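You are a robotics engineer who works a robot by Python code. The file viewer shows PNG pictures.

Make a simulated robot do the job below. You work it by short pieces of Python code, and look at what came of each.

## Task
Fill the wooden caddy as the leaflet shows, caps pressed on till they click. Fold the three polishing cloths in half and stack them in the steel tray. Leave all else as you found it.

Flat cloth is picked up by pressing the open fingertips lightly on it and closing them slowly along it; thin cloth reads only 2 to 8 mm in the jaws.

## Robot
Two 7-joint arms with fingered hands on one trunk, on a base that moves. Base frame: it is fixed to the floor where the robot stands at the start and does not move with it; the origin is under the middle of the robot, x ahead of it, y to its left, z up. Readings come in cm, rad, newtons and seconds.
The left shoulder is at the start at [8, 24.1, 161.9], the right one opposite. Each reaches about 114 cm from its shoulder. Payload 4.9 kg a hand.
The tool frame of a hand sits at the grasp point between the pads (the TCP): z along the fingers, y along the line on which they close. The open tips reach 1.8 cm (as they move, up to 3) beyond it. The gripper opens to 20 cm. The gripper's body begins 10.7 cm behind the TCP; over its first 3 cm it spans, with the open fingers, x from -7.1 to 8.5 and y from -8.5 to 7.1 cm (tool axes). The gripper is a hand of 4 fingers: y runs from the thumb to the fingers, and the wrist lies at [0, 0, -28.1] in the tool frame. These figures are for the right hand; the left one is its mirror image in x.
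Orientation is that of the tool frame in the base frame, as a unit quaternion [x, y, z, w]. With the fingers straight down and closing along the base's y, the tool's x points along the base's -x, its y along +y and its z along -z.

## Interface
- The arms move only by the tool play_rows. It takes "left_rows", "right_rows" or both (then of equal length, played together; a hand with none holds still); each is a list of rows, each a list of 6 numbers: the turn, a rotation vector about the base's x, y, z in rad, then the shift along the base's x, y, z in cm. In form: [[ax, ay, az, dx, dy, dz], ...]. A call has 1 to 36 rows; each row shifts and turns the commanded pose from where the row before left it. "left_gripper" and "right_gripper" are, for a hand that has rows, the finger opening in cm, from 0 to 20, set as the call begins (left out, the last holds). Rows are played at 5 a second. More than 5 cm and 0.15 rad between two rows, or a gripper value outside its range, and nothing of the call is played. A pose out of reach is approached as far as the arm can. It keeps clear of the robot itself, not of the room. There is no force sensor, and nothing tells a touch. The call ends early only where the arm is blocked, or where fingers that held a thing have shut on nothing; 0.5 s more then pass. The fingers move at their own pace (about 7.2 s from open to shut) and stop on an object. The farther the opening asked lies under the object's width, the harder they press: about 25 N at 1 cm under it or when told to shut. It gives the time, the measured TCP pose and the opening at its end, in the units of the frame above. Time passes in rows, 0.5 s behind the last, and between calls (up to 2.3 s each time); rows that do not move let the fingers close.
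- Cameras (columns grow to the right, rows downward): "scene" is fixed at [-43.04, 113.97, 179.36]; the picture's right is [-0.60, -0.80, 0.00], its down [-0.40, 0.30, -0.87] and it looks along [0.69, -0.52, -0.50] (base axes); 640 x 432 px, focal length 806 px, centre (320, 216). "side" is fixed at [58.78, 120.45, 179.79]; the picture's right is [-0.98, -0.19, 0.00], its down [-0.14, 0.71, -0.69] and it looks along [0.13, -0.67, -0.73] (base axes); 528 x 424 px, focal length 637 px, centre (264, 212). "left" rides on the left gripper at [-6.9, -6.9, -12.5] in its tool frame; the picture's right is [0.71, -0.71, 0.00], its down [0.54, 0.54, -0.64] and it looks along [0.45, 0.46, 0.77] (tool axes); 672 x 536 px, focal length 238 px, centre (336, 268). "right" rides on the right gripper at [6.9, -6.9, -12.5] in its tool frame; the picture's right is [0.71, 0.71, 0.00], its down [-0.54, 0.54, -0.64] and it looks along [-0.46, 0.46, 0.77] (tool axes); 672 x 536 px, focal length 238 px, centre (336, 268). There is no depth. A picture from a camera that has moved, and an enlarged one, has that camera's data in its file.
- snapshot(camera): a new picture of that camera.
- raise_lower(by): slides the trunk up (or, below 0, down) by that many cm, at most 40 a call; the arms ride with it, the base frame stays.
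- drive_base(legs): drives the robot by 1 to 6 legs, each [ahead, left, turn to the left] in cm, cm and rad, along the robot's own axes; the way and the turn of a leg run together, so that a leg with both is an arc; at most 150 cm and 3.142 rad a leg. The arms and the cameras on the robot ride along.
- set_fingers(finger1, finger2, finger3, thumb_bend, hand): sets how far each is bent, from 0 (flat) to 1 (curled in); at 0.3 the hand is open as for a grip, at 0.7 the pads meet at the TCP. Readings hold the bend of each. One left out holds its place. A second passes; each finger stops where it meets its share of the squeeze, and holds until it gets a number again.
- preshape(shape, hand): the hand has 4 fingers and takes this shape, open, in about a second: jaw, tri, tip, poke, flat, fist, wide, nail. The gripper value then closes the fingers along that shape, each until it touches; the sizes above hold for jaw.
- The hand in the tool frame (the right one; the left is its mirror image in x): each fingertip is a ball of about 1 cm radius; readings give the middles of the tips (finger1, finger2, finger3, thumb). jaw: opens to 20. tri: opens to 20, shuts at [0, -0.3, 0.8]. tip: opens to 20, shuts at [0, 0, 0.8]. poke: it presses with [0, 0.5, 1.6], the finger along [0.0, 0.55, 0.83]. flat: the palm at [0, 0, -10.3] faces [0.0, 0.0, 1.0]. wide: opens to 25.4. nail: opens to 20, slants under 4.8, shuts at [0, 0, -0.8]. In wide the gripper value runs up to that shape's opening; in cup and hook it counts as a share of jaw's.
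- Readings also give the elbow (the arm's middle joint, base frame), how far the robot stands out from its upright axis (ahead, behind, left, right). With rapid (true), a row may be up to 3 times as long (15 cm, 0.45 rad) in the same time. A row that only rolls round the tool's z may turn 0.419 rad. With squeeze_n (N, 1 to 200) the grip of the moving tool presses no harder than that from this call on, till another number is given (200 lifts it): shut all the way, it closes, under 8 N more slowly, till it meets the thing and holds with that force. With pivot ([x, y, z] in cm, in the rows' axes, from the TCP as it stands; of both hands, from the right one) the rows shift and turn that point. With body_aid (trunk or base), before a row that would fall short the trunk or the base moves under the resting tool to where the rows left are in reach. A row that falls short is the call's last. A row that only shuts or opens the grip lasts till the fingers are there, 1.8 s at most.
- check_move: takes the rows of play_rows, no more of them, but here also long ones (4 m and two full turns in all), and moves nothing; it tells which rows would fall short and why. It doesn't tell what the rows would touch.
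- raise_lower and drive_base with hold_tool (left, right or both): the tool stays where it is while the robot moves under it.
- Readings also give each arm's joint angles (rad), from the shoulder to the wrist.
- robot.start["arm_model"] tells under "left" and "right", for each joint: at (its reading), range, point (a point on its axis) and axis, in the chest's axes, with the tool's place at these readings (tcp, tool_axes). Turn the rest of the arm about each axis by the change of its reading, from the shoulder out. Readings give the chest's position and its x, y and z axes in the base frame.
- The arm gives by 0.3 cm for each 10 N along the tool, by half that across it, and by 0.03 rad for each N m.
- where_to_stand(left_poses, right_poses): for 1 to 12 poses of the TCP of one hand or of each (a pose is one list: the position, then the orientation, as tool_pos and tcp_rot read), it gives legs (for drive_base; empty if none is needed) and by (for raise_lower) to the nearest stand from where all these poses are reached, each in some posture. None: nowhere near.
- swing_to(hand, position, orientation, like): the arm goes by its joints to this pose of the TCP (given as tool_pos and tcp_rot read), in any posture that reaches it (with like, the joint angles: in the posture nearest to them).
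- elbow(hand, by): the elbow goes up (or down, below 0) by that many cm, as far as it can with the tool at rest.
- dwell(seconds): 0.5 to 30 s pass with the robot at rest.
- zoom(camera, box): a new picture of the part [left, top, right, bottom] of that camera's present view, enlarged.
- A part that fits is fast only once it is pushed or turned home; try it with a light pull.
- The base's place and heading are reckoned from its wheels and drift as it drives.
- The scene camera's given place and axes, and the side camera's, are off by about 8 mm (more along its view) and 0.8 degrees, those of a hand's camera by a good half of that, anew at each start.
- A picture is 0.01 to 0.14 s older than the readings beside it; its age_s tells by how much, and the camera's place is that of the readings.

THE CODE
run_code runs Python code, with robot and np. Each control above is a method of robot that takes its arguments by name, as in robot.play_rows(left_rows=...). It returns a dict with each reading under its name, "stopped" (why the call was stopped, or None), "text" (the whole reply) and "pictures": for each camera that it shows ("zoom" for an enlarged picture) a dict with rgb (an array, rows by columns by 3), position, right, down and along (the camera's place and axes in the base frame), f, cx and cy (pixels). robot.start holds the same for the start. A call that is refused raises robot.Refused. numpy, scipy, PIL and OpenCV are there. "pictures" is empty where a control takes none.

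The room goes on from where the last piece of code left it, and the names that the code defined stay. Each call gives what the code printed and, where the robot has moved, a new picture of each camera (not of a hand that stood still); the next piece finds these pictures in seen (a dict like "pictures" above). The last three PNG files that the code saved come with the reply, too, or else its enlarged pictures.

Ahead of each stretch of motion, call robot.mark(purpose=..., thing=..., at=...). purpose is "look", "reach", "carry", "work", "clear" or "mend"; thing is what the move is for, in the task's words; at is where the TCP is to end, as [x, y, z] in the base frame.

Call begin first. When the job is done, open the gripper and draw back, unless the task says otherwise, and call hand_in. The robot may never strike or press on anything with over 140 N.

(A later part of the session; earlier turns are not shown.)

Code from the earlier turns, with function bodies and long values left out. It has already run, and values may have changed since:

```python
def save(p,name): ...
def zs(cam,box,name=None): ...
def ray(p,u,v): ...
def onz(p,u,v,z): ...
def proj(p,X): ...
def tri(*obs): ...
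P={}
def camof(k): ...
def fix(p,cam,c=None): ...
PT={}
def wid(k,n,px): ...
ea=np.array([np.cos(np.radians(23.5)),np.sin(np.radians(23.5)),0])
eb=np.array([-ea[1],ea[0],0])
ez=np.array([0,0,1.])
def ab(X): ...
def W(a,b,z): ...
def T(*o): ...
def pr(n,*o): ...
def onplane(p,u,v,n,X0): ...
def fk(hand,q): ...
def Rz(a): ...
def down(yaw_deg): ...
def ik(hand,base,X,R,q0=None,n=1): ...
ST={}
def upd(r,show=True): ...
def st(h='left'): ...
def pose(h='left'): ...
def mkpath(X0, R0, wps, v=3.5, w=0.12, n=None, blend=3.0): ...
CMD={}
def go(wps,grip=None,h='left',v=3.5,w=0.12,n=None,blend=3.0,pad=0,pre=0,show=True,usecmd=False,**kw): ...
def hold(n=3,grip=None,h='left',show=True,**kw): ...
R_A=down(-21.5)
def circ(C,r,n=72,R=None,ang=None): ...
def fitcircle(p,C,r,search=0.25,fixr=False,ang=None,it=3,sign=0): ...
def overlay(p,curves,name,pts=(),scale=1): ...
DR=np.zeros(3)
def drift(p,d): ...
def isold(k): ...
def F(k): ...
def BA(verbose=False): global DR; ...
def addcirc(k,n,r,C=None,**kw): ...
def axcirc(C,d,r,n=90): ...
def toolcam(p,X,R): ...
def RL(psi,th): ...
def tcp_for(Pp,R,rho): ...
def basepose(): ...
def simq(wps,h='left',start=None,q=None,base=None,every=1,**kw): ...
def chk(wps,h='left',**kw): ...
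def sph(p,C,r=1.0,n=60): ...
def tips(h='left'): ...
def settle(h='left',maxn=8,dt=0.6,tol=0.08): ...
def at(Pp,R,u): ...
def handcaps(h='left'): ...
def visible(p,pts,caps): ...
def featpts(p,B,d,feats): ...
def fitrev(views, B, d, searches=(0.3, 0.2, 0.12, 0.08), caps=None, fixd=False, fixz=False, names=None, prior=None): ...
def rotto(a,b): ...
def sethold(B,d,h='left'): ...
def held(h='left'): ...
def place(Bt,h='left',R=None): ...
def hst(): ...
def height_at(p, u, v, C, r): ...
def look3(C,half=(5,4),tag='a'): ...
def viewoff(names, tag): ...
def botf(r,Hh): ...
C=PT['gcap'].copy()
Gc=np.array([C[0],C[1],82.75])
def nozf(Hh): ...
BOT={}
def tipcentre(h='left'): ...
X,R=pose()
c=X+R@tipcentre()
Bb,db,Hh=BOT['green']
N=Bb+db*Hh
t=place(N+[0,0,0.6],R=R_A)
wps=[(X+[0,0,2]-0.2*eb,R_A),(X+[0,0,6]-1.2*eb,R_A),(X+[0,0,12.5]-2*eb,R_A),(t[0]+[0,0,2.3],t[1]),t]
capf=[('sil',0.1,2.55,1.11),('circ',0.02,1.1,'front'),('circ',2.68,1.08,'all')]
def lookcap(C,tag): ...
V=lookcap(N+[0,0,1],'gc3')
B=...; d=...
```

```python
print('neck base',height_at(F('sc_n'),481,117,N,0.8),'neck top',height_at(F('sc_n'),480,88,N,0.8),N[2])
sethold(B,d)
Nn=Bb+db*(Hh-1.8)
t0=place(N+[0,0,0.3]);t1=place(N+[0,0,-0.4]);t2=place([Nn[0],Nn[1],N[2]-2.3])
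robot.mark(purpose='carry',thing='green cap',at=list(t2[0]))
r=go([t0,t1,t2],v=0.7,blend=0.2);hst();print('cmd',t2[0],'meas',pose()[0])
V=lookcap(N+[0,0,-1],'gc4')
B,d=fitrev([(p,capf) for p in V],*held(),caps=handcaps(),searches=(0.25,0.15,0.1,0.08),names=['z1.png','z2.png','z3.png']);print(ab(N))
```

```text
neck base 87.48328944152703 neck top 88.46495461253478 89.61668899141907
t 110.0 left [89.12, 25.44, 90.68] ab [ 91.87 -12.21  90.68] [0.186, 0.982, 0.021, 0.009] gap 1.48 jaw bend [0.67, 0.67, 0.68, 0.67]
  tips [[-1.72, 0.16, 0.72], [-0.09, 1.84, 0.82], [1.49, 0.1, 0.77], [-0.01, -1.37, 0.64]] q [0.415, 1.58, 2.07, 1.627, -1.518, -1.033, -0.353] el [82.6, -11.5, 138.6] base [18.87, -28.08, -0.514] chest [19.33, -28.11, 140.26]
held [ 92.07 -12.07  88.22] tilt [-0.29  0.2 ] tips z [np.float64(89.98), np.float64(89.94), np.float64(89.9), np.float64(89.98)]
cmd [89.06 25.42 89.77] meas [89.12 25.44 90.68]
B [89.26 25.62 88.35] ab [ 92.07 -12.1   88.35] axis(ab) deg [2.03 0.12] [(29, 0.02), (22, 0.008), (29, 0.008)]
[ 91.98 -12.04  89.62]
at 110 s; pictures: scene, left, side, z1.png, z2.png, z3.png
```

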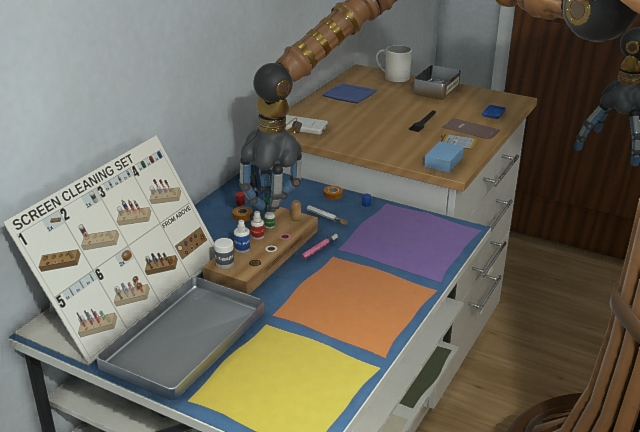

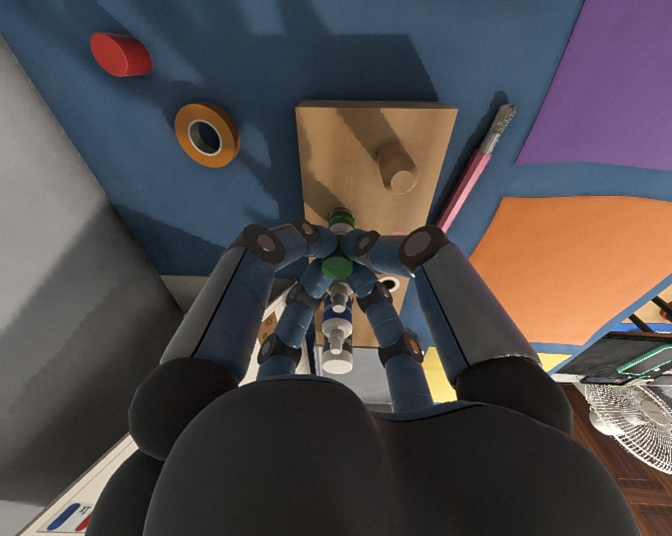

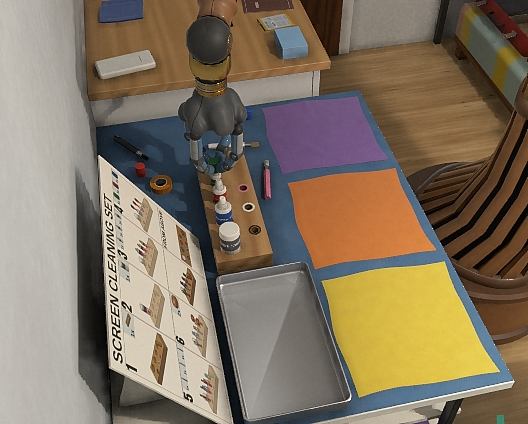

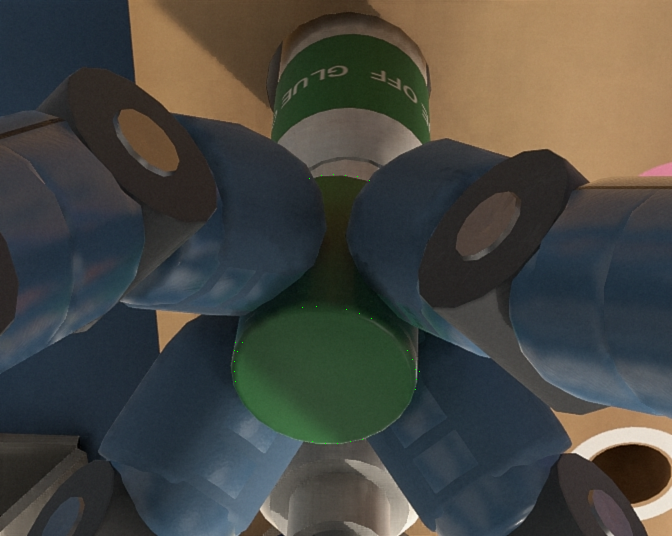

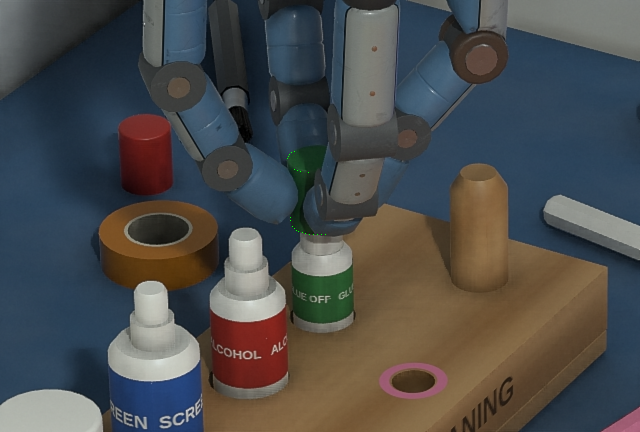

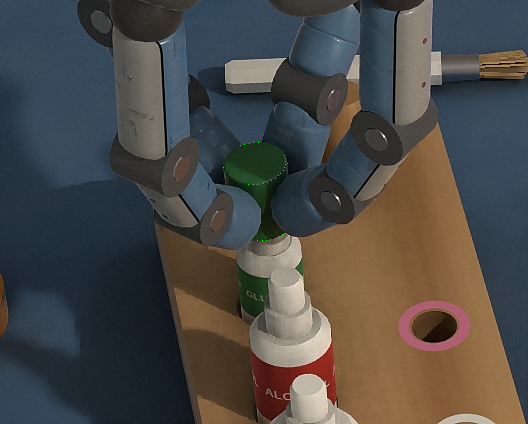

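```python
P['sc_z']=zs('scene',[250,190,290,230]);P['si_z']=zs('side',[197,150,237,195]);P['l_z']=zs('left',[305,200,380,260])
fe=[('sil',3.2,4.9,1.13),('sil',6.2,6.9,0.8),('circ',6.15,0.8,'front')]
Hc=PT['H4']
B2,d2=fitrev([(F(k),fe) for k in('l_z','sc_z','si_z')],Bb,db,caps=handcaps(),searches=(0.2,0.12,0.08),prior=lambda B,d:(B-[Hc[0],Hc[1],81.35])*[0.2,0.2,0.5],names=['z1.png','z2.png','z3.png'])
print('neck top',ab(B2+d2*7.1),'cap',ab(B))
```

```text
B [89.17 25.61 81.2 ] ab [ 91.99 -12.07  81.2 ] axis(ab) deg [-0.08  0.4 ] [(29, 0.026), (43, 0.02), (40, 0.026)]
neck top [ 91.98 -12.02  88.3 ] cap [ 92.07 -12.1   88.35]
at 110 s; pictures: z1.png, z2.png, z3.png
```

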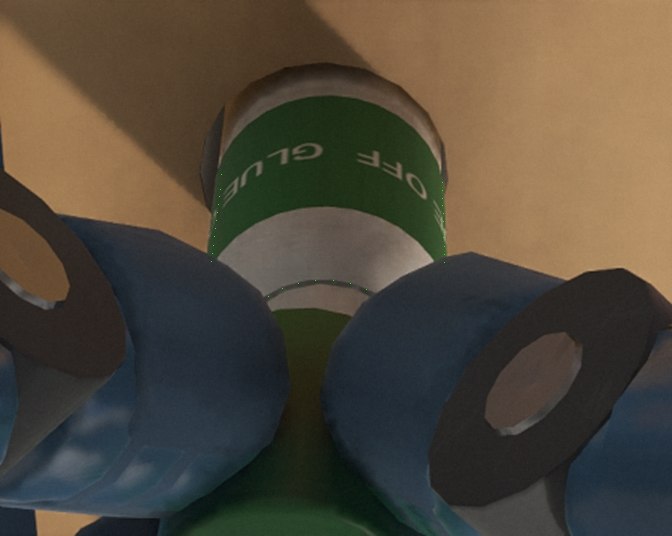

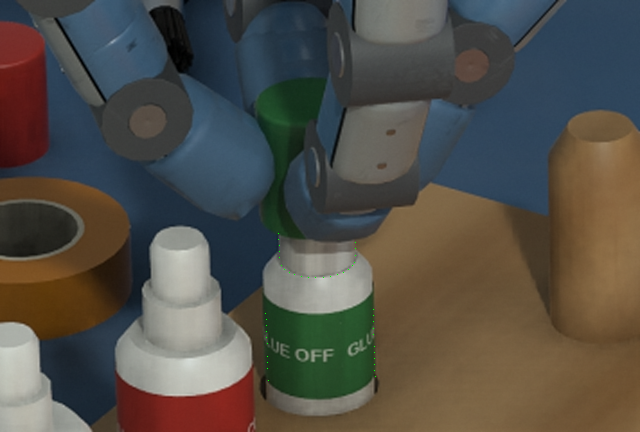

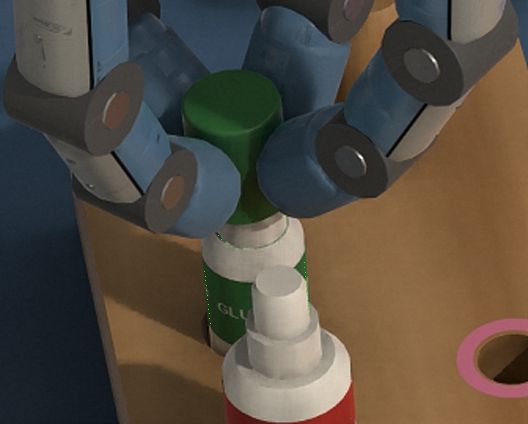

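```python
sethold(B,d);Nk=B2+d2*7.1;Nk[2]=88.4
robot.mark(purpose='mend',thing='green cap (caught on the neck)',at=list(place(Nk)[0]))
Xc,Rc=CMD['left']
t0=place(Nk+[0,0,0.25])
r=go([(Xc+[0,0,1.0],Rc),t0],v=0.6,usecmd=True,blend=0.1);hst()
def capcheck(tag,Bb,db,r_,Hh,names=('z1.png','z2.png','z3.png')):
    C=Bb+db*(Hh-0.6);ks=[]
    for cam,k,hv in [('left','l',50),('scene','sc',30),('side','si',30)]:
        p=fix(robot.snapshot(camera=cam)['pictures'][cam],cam)
        if cam!='left':p=drift(p,DR)
        u,v=proj(p,C);P[k+'_'+tag]=zs(cam,[int(u-hv),int(v-hv),int(u+hv),int(v+hv)]);ks.append(k+'_'+tag)
    fe=[('sil',3.2,Hh-3.5,r_),('sil',Hh-2.05,Hh-1.3,0.8),('circ',Hh-2.12,0.8,'front')];caps=handcaps()
    B2,d2=fitrev([(F(k),fe) for k in ks],Bb,db,caps=caps,searches=(0.2,0.12,0.08),prior=lambda B,d:(B-Bb)*[0.2,0.2,1.0])
    B,d=fitrev([(F(k),capf) for k in ks],*held(),caps=caps,searches=(0.2,0.12,0.08))
    for k,nm in zip(ks,names): overlay(F(k),[featpts(F(k),B2,d2,fe)[0],featpts(F(k),B,d,capf)[0]],nm)
    s=(B-B2)@d2;print('cap bottom is',round(s-(Hh-2.12),2),'above neck base; offset',ab(B-(B2+d2*s))[:2],'rel tilt',np.degrees(ab(d-d2)[:2]))
    return B,d,B2,d2
B,d,B2,d2=capcheck('gc5',Bb,db,1.13,8.25)
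```

```text
t 111.5 left [88.97, 25.45, 91.05] ab [ 91.74 -12.14  91.05] [0.185, 0.982, 0.034, 0.025] gap 1.44 jaw bend [0.67, 0.67, 0.68, 0.68]
  tips [[-1.72, 0.04, 0.75], [-0.09, 1.84, 0.82], [1.58, 0.03, 0.72], [-0.01, -1.37, 0.64]] q [0.4, 1.593, 2.073, 1.679, -1.459, -1.014, -0.41] el [82.6, -12.2, 139.2] base [18.87, -28.08, -0.514] chest [19.51, -27.96, 140.23]
held [ 92.04 -12.03  88.73] tilt [-0.32 -0.08] tips z [np.float64(90.37), np.float64(90.38), np.float64(90.28), np.float64(90.31)]
B [89.11 25.62 81.22] ab [ 91.94 -12.03  81.22] axis(ab) deg [ 0.63 -0.03] [(25, 0.025), (42, 0.016), (40, 0.017)]
B [89.22 25.66 88.64] ab [ 92.05 -12.04  88.64] axis(ab) deg [-2.35 -0.44] [(26, 0.02), (24, 0.015), (25, 0.009)]
cap bottom is 1.29 above neck base; offset [ 0.03 -0.  ] rel tilt [-2.98 -0.41]
at 111 s; pictures: scene, left, side, z1.png, z2.png, z3.png
```

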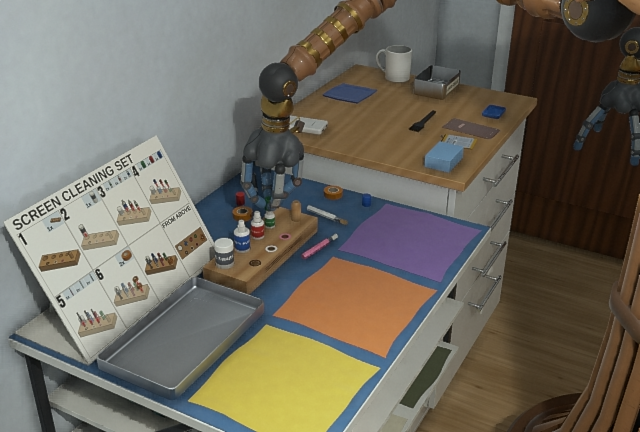

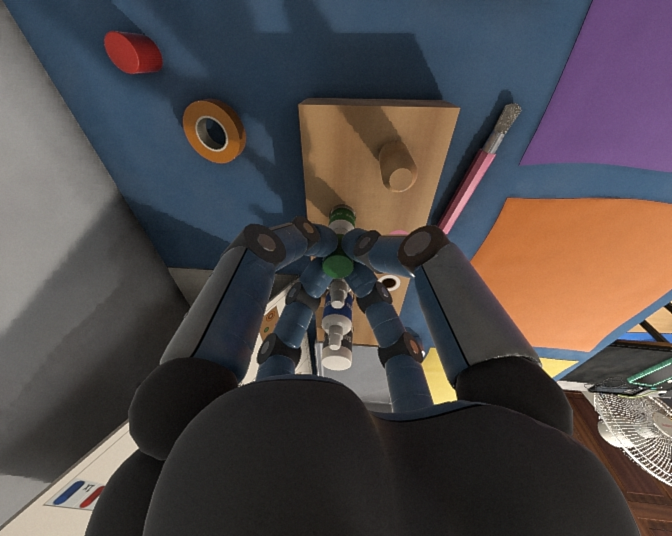

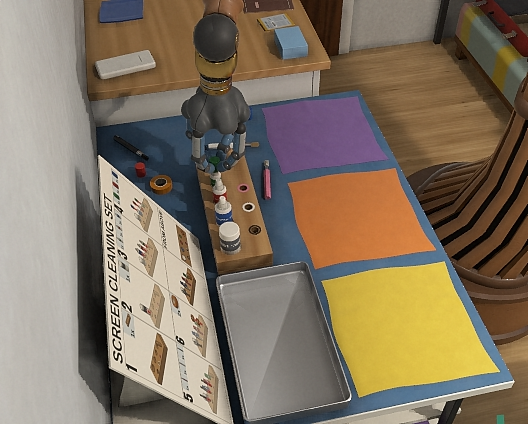

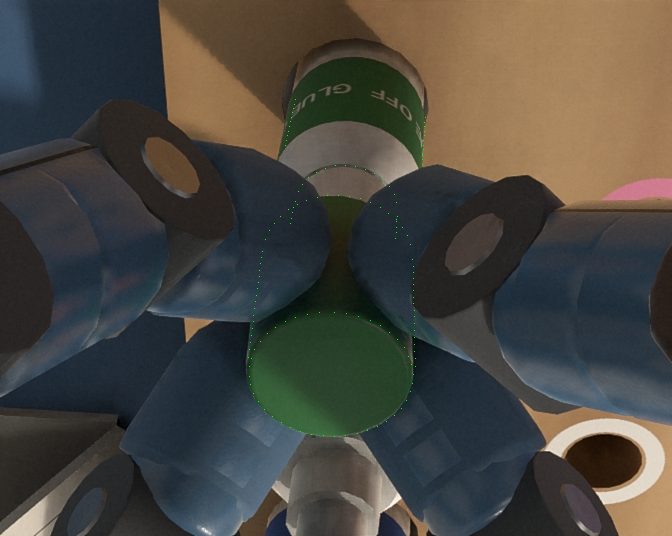

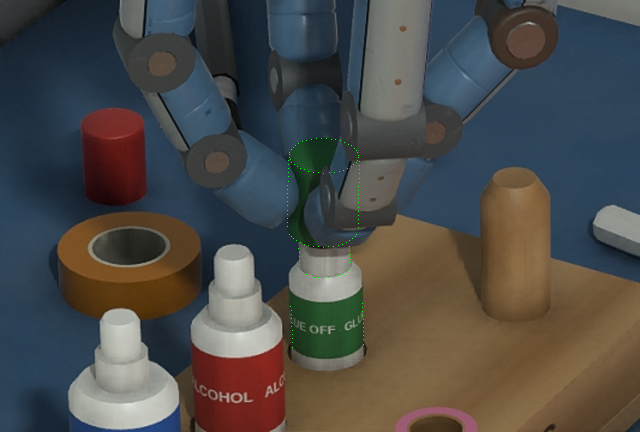

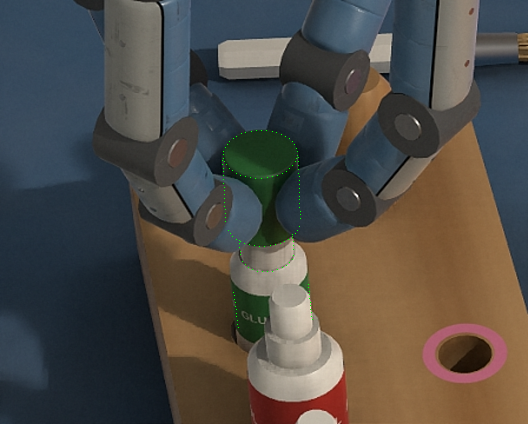

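```python
sethold(B,d);Nk=B2+d2*7.1;Nk=Nk-0.02*ea
robot.mark(purpose='carry',thing='green cap',at=list(place([Nk[0],Nk[1],87.4])[0]))
t0=place([Nk[0],Nk[1],88.58]);r=go([t0],n=2,show=False);hst()
t1=place([Nk[0],Nk[1],87.9]);r=go([t1],n=3);hst();print('short by',pose()[0]-t1[0])
```

```text
held [ 91.96 -11.99  88.57] tilt [-0.03 -0.08] tips z [np.float64(90.26), np.float64(90.25), np.float64(90.25), np.float64(90.29)]
t 113.1 left [89.07, 25.44, 90.29] ab [ 91.83 -12.19  90.29] [0.185, 0.983, 0.019, 0.011] gap 1.44 jaw bend [0.67, 0.67, 0.68, 0.68]
  tips [[-1.74, -0.04, 0.7], [-0.09, 1.84, 0.82], [1.58, 0.03, 0.72], [-0.01, -1.37, 0.64]] q [0.419, 1.59, 2.077, 1.635, -1.52, -1.031, -0.361] el [82.6, -11.3, 138.7] base [18.87, -28.08, -0.514] chest [19.52, -27.95, 139.86]
held [ 92.04 -12.11  87.87] tilt [-0.06  0.08] tips z [np.float64(89.61), np.float64(89.55), np.float64(89.55), np.float64(89.59)]
short by [ 0.06 -0.05 -0.03]
at 113 s; pictures: scene, left, side
```

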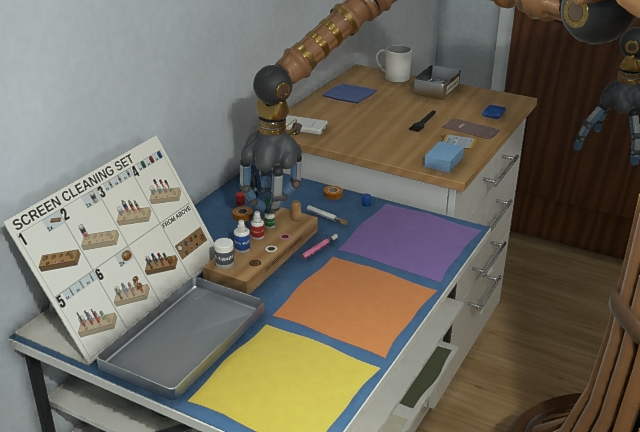

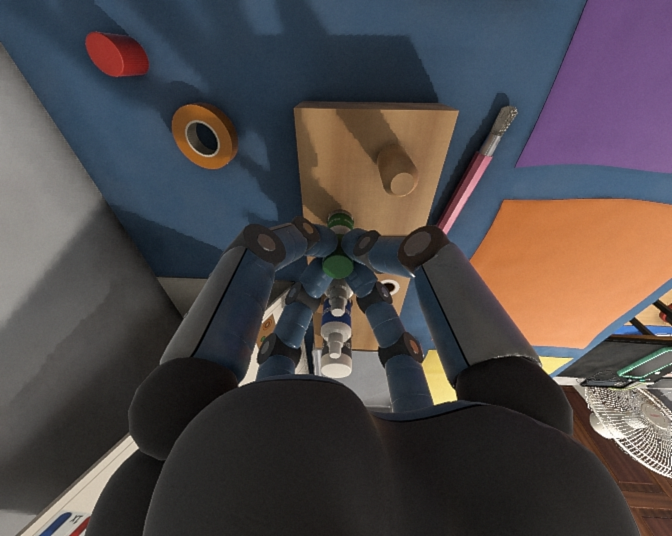

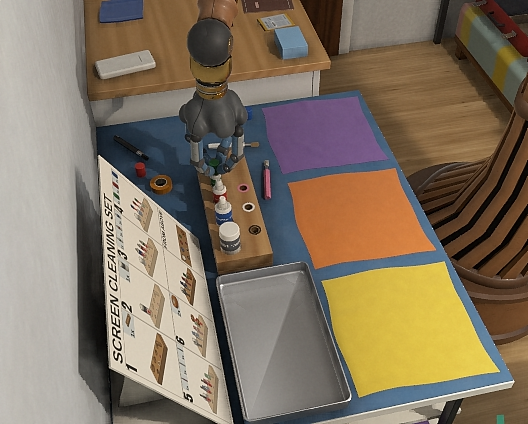

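```python
robot.mark(purpose='work',thing='green cap (press till it clicks)',at=list(place([Nk[0],Nk[1],87.35])[0]))
X,R=pose()
r=go([(X+[0,0,-1.45]-0.04*ea,R)],n=5,pad=1);hst();print('short by',pose()[0]-CMD['left'][0])
B,d,B2,d2=capcheck('gc6',Bb,db,1.13,8.25)
```

```text
t 114.4 left [89.01, 25.49, 89.71] ab [ 91.79 -12.12  89.71] [0.185, 0.982, 0.021, 0.011] gap 1.48 jaw bend [0.67, 0.67, 0.68, 0.67]
  tips [[-1.74, -0.04, 0.7], [-0.09, 1.84, 0.82], [1.5, 0.05, 0.7], [-0.01, -1.37, 0.64]] q [0.422, 1.574, 2.079, 1.625, -1.508, -1.028, -0.361] el [82.6, -11.2, 138.0] base [18.87, -28.08, -0.514] chest [19.33, -28.1, 139.88]
held [ 92.01 -12.03  87.29] tilt [-0.19 -0.11] tips z [np.float64(89.03), np.float64(88.98), np.float64(88.99), np.float64(89.01)]
short by [-0.02  0.07  0.87]
B [89.21 25.6  81.37] ab [ 92.02 -12.1   81.37] axis(ab) deg [-0.35  1.22] [(6, 0.043), (24, 0.02), (21, 0.019)]
B [89.2  25.66 87.39] ab [ 92.03 -12.04  87.39] axis(ab) deg [-0.53  0.48] [(30, 0.016), (28, 0.012), (30, 0.007)]
cap bottom is -0.11 above neck base; offset [ 0.05 -0.07] rel tilt [-0.17 -0.74]
at 114 s; pictures: scene, left, side, z1.png, z2.png, z3.png
```

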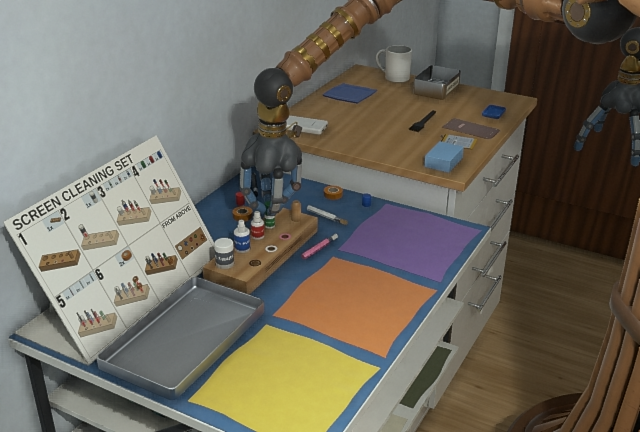

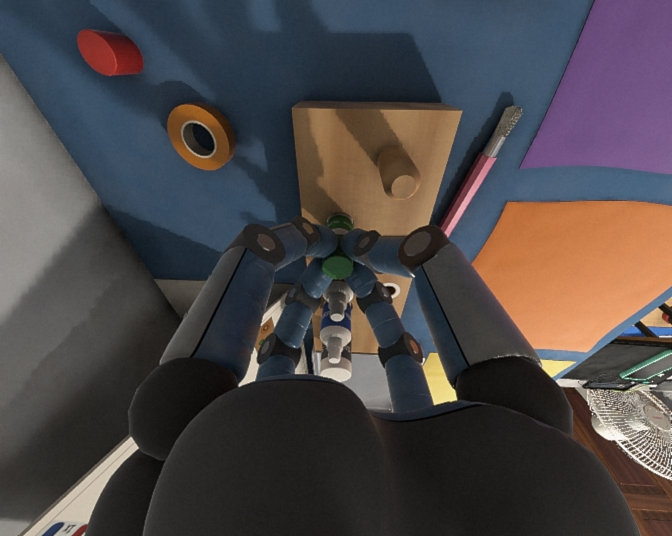

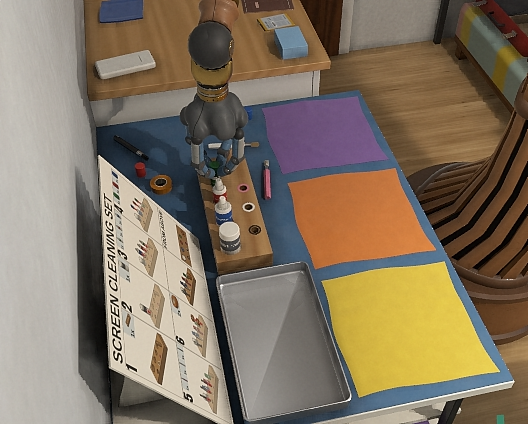

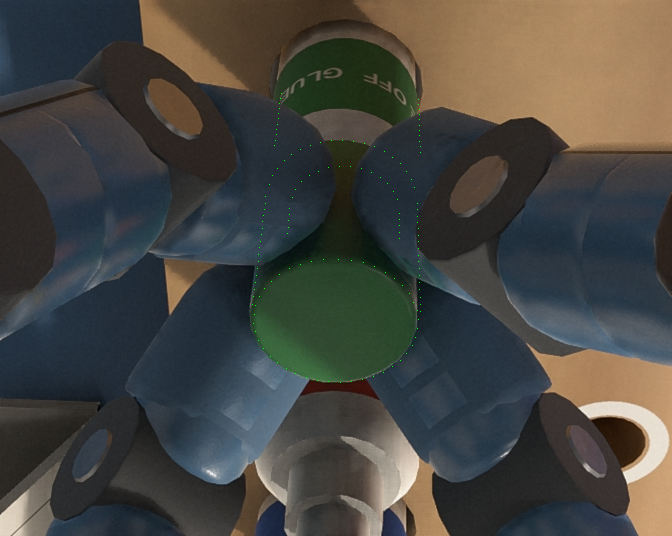

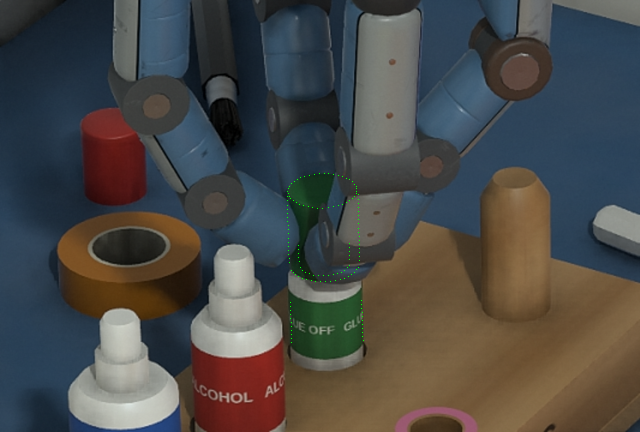

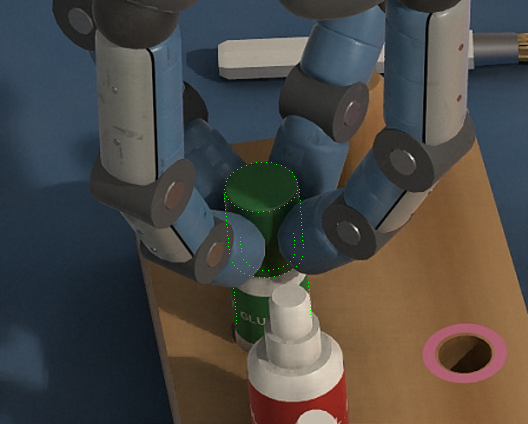

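```python
Xs,Rs=pose();Xc,Rc=CMD['left']
robot.mark(purpose='work',thing='green cap (light pull to check it)',at=list(Xs+[0,0,0.8]))
r=go([(np.array([Xc[0],Xc[1],Xs[2]+0.8]),Rc)],n=3,usecmd=True);hst()
P['sc_z']=zs('scene',[240,185,300,240],'z1.png');P['l_z']=zs('left',[290,190,390,290],'z2.png')
```

```text
t 115.5 left [89.0, 25.46, 90.54] ab [ 91.77 -12.14  90.54] [0.185, 0.983, 0.019, 0.011] gap 1.44 jaw bend [0.67, 0.67, 0.68, 0.67]
  tips [[-1.74, -0.04, 0.7], [-0.09, 1.84, 0.82], [1.64, 0.09, 0.8], [-0.01, -1.37, 0.64]] q [0.419, 1.592, 2.075, 1.641, -1.52, -1.033, -0.363] el [82.6, -11.3, 138.8] base [18.87, -28.07, -0.514] chest [19.49, -27.96, 139.86]
held [ 91.98 -12.06  88.12] tilt [-0.06  0.08] tips z [np.float64(89.86), np.float64(89.8), np.float64(89.72), np.float64(89.84)]
at 115 s; pictures: scene, left, side, z1.png, z2.png
```

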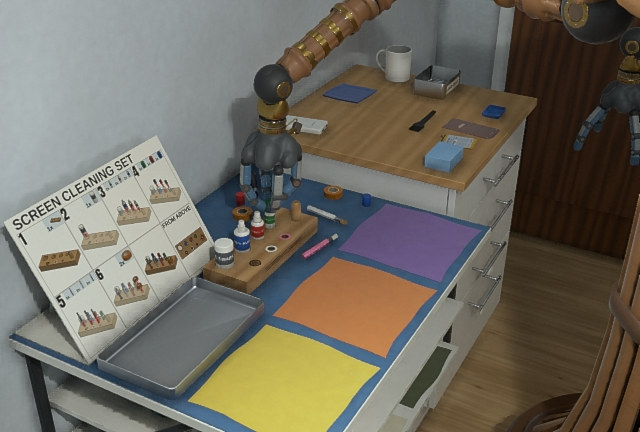

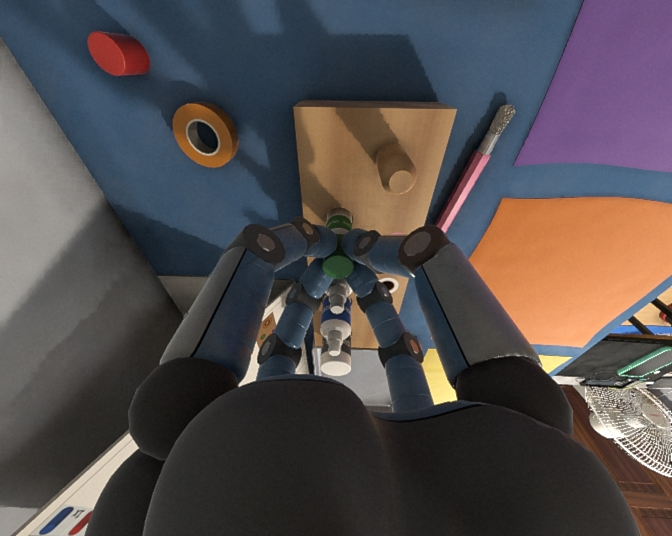

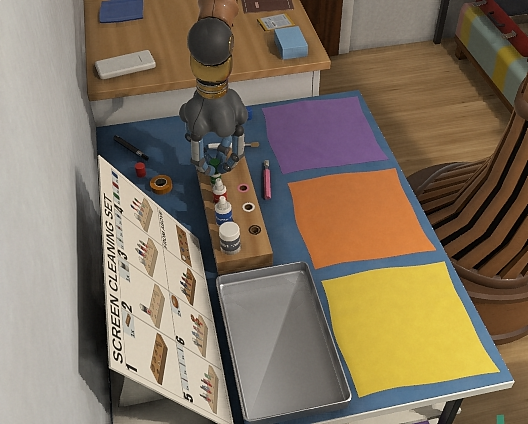

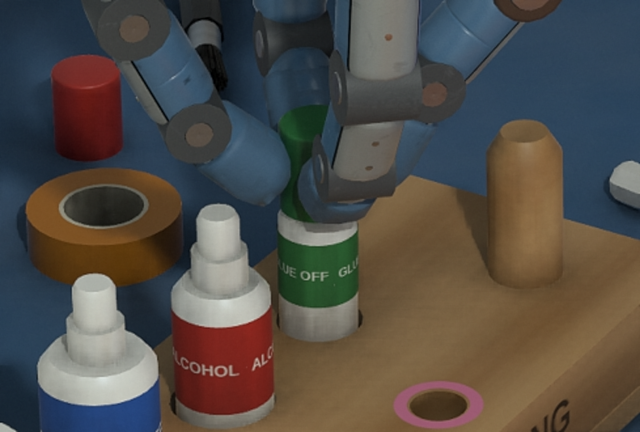

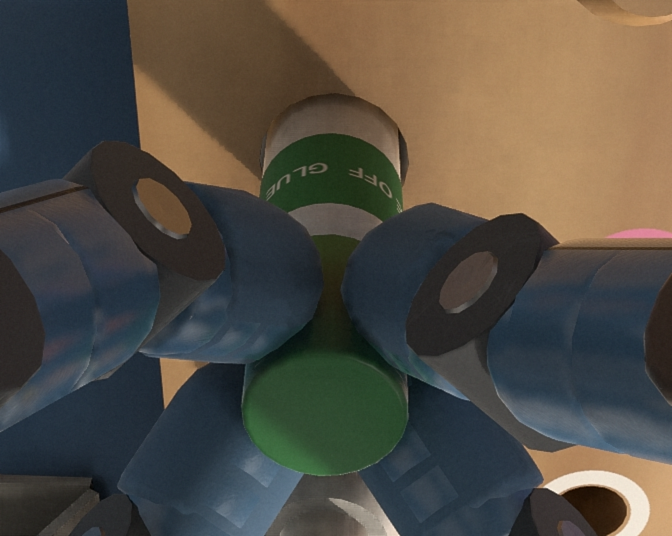

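```python
X,R=pose()
r=go([(X+[0,0,-0.8],R)],n=2,show=False)
X,R=pose()
robot.mark(purpose='clear',thing='green cap',at=list(X+[0,0,4]))
r=hold(1,grip=3.6,show=False)
C=PT['rcap'].copy();Gc=np.array([C[0],C[1],82.75])
wps=[(X+[0,0,4.5],R),(Gc+[0,0,10],R_A),(Gc+[0,0,3.4],R_A)];simq(wps)
robot.mark(purpose='reach',thing='red cap',at=list(Gc))
r=go(wps,v=3.0,blend=2.5)
V=look3(C,tag='rc1');C2,_=addcirc('l_rc1','rcap',1.08,search=0.15)
overlay(V[0],[circ(C2,1.08),circ([C2[0],C2[1],80.2],1.1)],'z1.png');P['sc_z']=zs('scene',[205,165,305,250],'z2.png')
```

```text
11 rows; min [ 0.4   1.4   1.98  0.88 -1.73 -1.18 -0.35] max [ 0.55  1.62  2.07  1.65 -1.53 -1.04  0.29] end [ 0.55  1.4   1.99  0.88 -1.72 -1.14  0.29] err 0.00 elbow z 131 [ 81.68  -5.87 130.89]
t 120.4 left [108.13, 21.45, 86.12] ab [107.71 -23.45  86.12] [0.187, 0.982, -0.001, 0.0] gap 3.5 jaw bend [0.63, 0.63, 0.63, 0.63]
  tips [[-2.84, 0.04, 0.86], [0.03, 2.82, 0.8], [2.81, 0.01, 0.83], [-0.02, -2.79, 0.85]] q [0.536, 1.415, 2.005, 0.897, -1.719, -1.136, 0.274] el [81.5, -6.0, 131.4] base [18.87, -28.08, -0.514] chest [19.58, -27.94, 139.97]
l_rc1 rcap [108.11  21.41  82.91] d [ 0.03 -0.04  0.  ] r 1.072 e 0.014 frac 0.79
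at 120 s; pictures: scene, left, side, z1.png, z2.png
```

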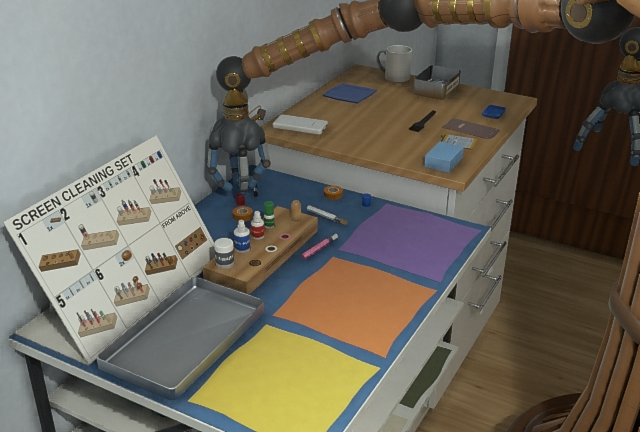

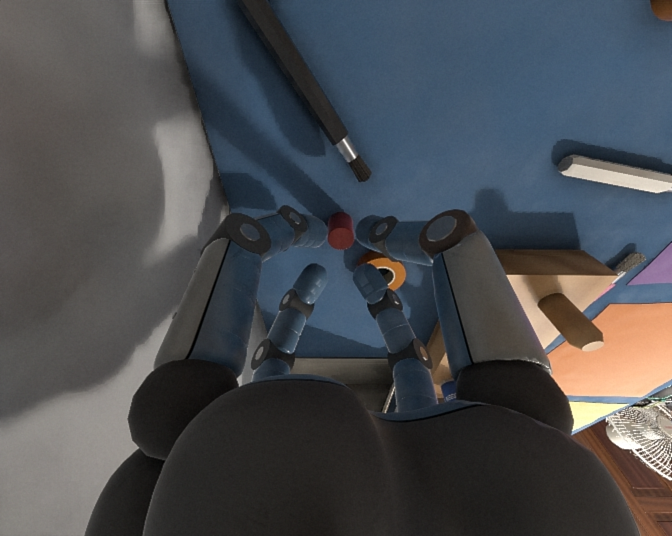

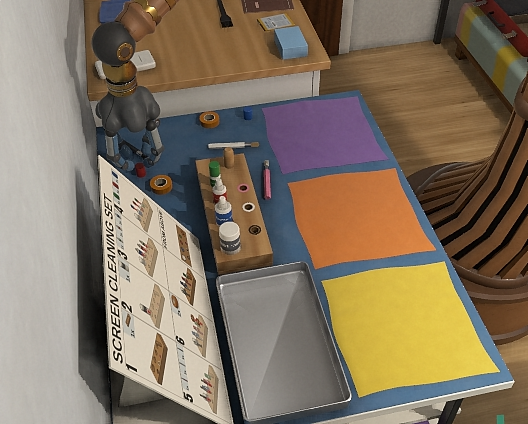

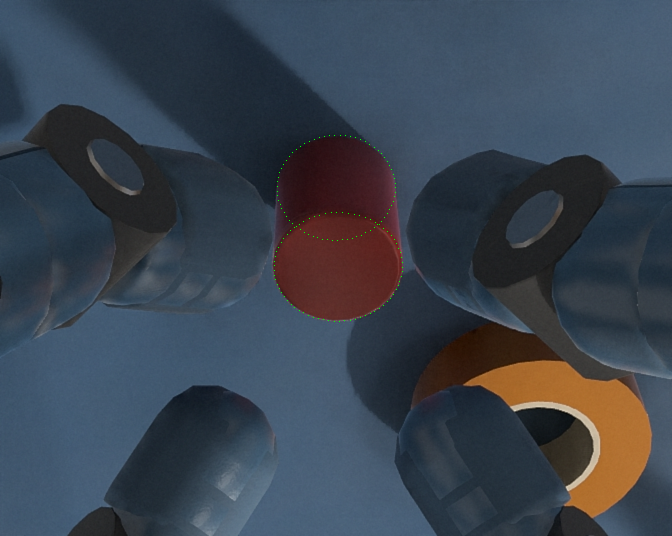

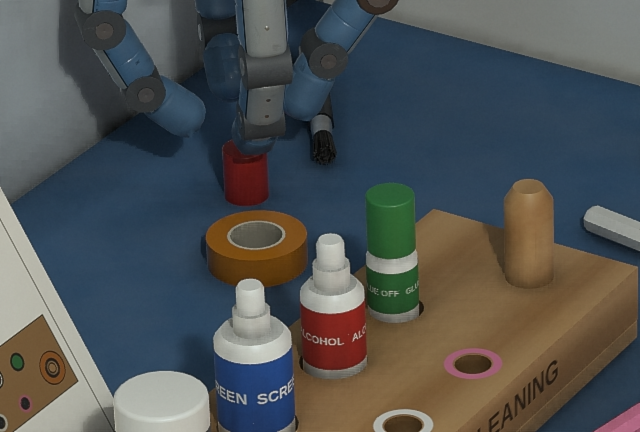

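```python
P['l_kb']=zs('left',[225,0,455,185])
Gc=np.array([C2[0],C2[1],82.75])-R_A@np.array([-0.03,0.15,0])
r=go([(Gc,R_A)],v=1.5,grip=3.2)
r=hold(1,grip=0,squeeze_n=25)
X,R=pose();c=X+R@tipcentre();sethold(np.array([c[0],c[1],80.25]),ez)
Bb,db,Hh=BOT['red'];N=Bb+db*Hh
t=place(N+[0,0,0.5],R=R_A)
robot.mark(purpose='carry',thing='red cap',at=list(t[0]))
wps=[(X+[0,0,7],R_A),(W(96.5,-11.5,96.5),R_A),(t[0]+[0,0,2.3],t[1]),t]
r=go(wps,v=3.0,blend=2.5);hst()
B,d,B2,d2=capcheck('rc3',Bb,db,1.38,Hh)
```

```text
t 121.9 left [108.05, 21.26, 82.79] ab [107.57 -23.59  82.79] [0.187, 0.982, -0.001, -0.001] gap 3.12 jaw bend [0.64, 0.64, 0.64, 0.64]
  tips [[-2.64, 0.01, 0.79], [-0.02, 2.55, 0.75], [2.62, 0.05, 0.81], [0.05, -2.58, 0.8]] q [0.559, 1.358, 1.995, 0.824, -1.698, -1.117, 0.307] el [80.8, -4.9, 128.9] base [18.87, -28.08, -0.514] chest [19.58, -27.93, 139.97]
t 123.2 left [108.01, 21.28, 82.74] ab [107.54 -23.55  82.74] [0.187, 0.982, -0.001, -0.001] gap 1.67 jaw bend [0.67, 0.67, 0.68, 0.67]
  tips [[-1.76, -0.09, 0.82], [-0.28, 1.81, 0.69], [1.67, 0.22, 0.68], [-0.03, -1.55, 0.71]] q [0.559, 1.358, 1.995, 0.826, -1.698, -1.117, 0.307] el [80.8, -5.0, 128.8] base [18.87, -28.08, -0.514] chest [19.58, -27.93, 139.97]
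t 126.4 left [87.1, 30.34, 93.45] ab [91.97 -6.91 93.45] [0.187, 0.982, -0.001, -0.002] gap 1.71 jaw bend [0.68, 0.67, 0.68, 0.67]
  tips [[-1.68, 0.08, 0.67], [0.13, 1.78, 0.65], [1.66, 0.02, 0.77], [-0.03, -1.55, 0.71]] q [0.52, 1.613, 2.026, 1.581, -1.611, -1.119, -0.375] el [82.4, -6.7, 139.8] base [18.87, -28.08, -0.514] chest [19.57, -27.9, 139.71]
held [92.09 -6.85 90.96] tilt [ 0.09 -0.06] tips z [np.float64(92.77), np.float64(92.8), np.float64(92.69), np.float64(92.74)]
B [87.08 30.47 81.32] ab [92.01 -6.78 81.32] axis(ab) deg [ 0.43 -0.91] [(48, 0.021), (50, 0.021), (54, 0.016)]
B [87.14 30.39 91.12] ab [92.03 -6.88 91.12] axis(ab) deg [-0.68 -0.41] [(32, 0.011), (25, 0.034), (37, 0.022)]
cap bottom is 2.9 above neck base; offset [-0.06  0.06] rel tilt [-1.1  0.5]
at 126 s; pictures: scene, left, side, z1.png, z2.png, z3.png
```

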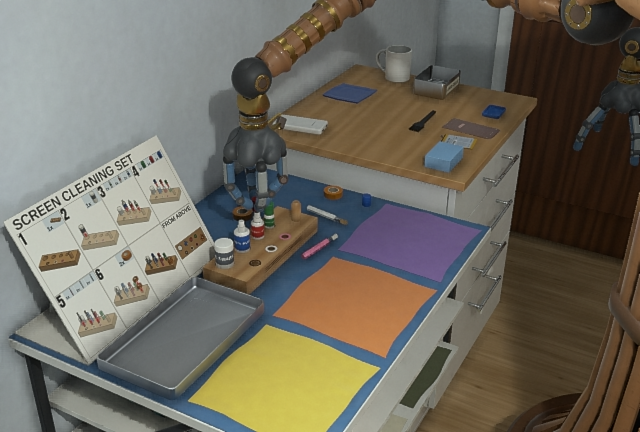

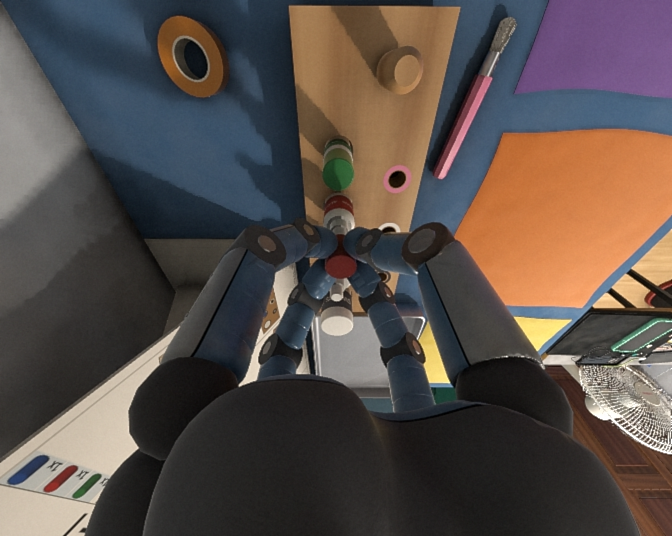

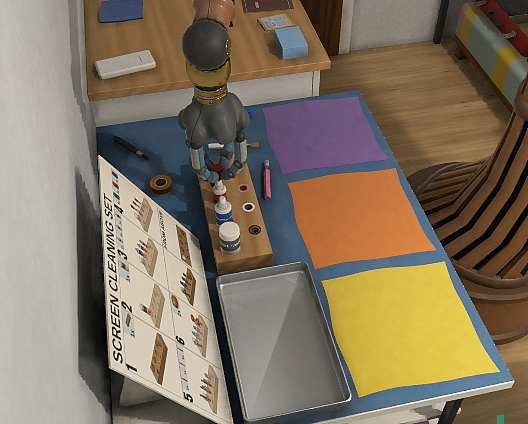

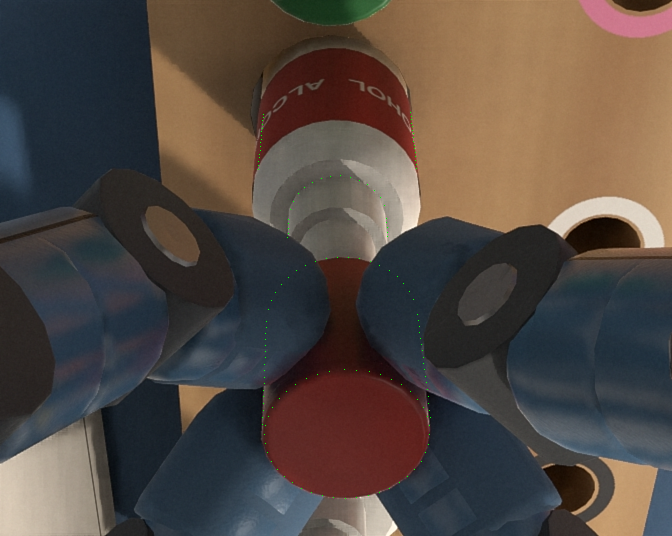

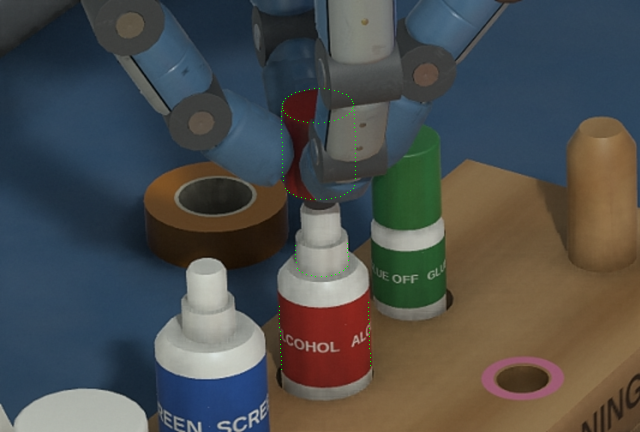

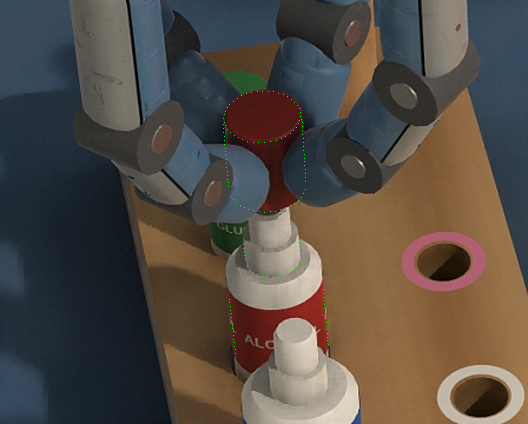

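```python
sethold(B,d);Nk=B2+d2*(Hh-1.15);print(ab(Nk))
t0=place(Nk+[0,0,0.25]);r=go([t0],n=3,show=False);hst()
B,d,B2,d2=capcheck('rc4',Bb,db,1.38,Hh)
```

```text
[92.07 -6.91 89.19]
held [92.04 -6.94 89.46] tilt [-0.13 -0.23] tips z [np.float64(91.11), np.float64(91.12), np.float64(91.03), np.float64(91.1)]
B [87.11 30.39 81.33] ab [92.   -6.87 81.33] axis(ab) deg [ 0.48 -0.13] [(33, 0.018), (51, 0.021), (42, 0.012)]
B [87.17 30.35 89.41] ab [92.05 -6.92 89.41] axis(ab) deg [-0.29  0.59] [(29, 0.013), (21, 0.021), (36, 0.015)]
cap bottom is 1.19 above neck base; offset [-0.02 -0.04] rel tilt [-0.77  0.72]
at 127 s; pictures: scene, left, side, z1.png, z2.png, z3.png
```

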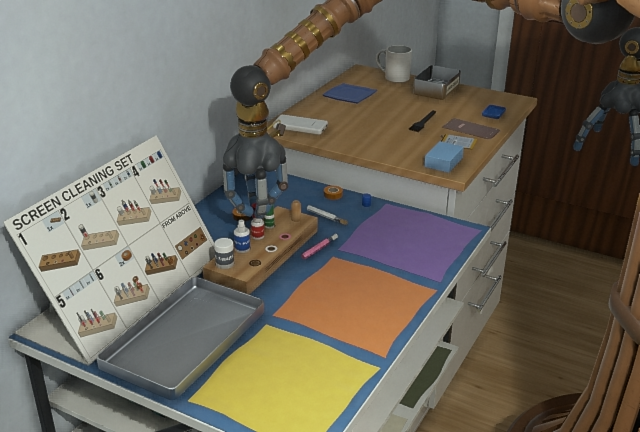

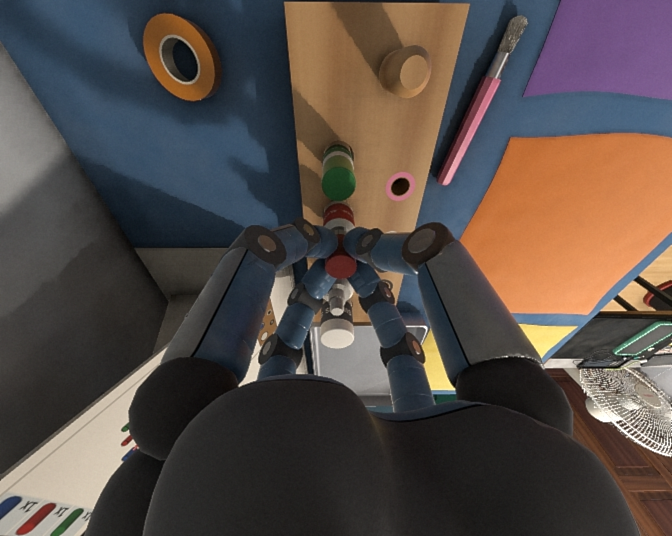

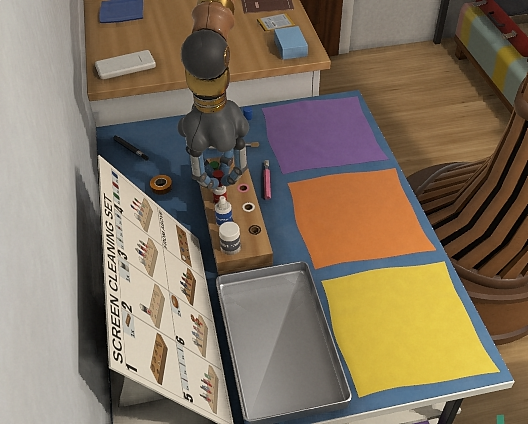

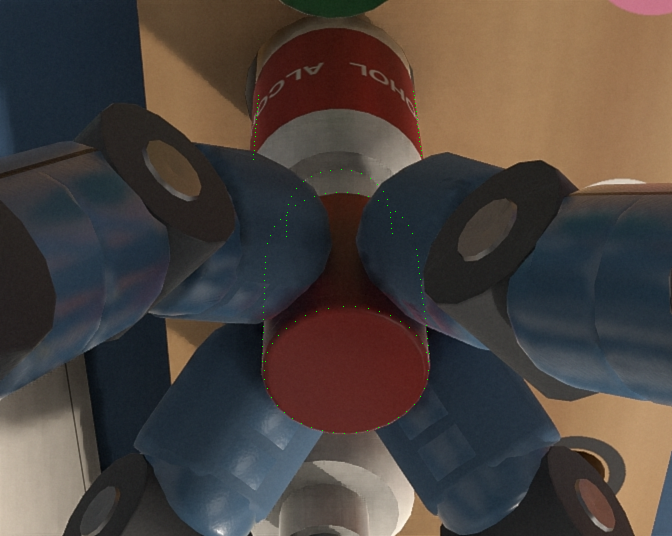

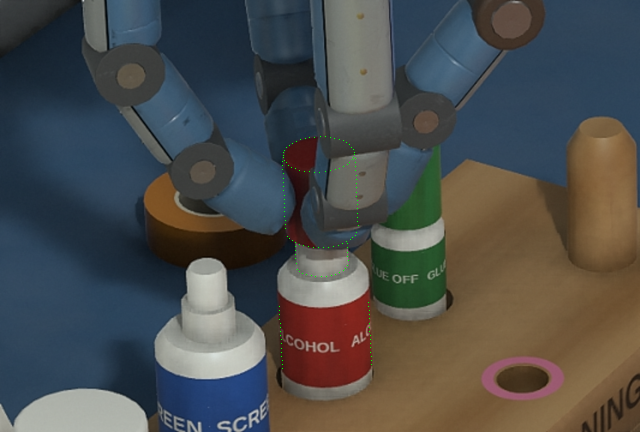

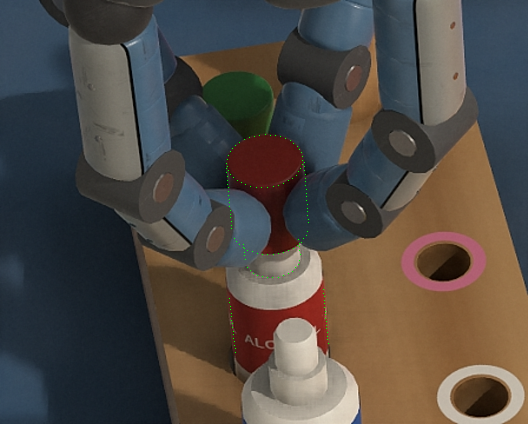

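```python
def presscap(name,B,d,B2,d2,Hh):
    sethold(B,d);X,R=pose();s=(B-B2)@d2;off=B-(B2+d2*s);gap=s-(Hh-2.12)
    robot.mark(purpose='work',thing=name+' (press till it clicks)',at=list(X-[0,0,gap]))
    t=X-off-[0,0,gap-0.42];go([(t,R)],n=3,show=False);sh=pose()[0]-t;print('entry short by',sh)
    if sh[2]>0.2: return False
    X,R=pose();go([(X+[0,0,-1.4]-0.03*ea,R)],n=5,pad=1,show=False);hst();print('press short by',pose()[0]-CMD['left'][0])
    Xs,Rs=pose();Xc,Rc=CMD['left']
    robot.mark(purpose='work',thing=name+' (light pull to check it)',at=list(Xs+[0,0,0.8]))
    go([(np.array([Xc[0],Xc[1],Xs[2]+0.8]),Rc)],n=3,usecmd=True);hst();return True
print(presscap('red cap',B,d,B2,d2,Hh))
P['sc_z']=zs('scene',[225,190,290,248],'z1.png');P['l_z']=zs('left',[290,190,390,290],'z2.png')
```

```text
entry short by [-0.03  0.03  0.04]
held [92.05 -6.85 88.07] tilt [-0.7   0.59] tips z [np.float64(89.74), np.float64(89.73), np.float64(89.76), np.float64(89.75)]
press short by [ 0.02 -0.01  0.79]
t 130.6 left [87.09, 30.31, 91.24] ab [91.95 -6.93 91.24] [0.186, 0.982, -0.005, -0.004] gap 1.75 jaw bend [0.67, 0.68, 0.68, 0.67]
  tips [[-1.72, -0.16, 0.71], [-0.11, 1.73, 0.7], [1.6, 0.24, 0.71], [-0.03, -1.55, 0.71]] q [0.538, 1.592, 2.053, 1.55, -1.609, -1.098, -0.363] el [82.31, -6.0, 138.6] base [18.87, -28.07, -0.514] chest [19.5, -27.93, 139.53]
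held [91.99 -6.89 88.86] tilt [-0.39  0.65] tips z [np.float64(90.52), np.float64(90.52), np.float64(90.54), np.float64(90.55)]
True
at 131 s; pictures: scene, left, side, z1.png, z2.png
```

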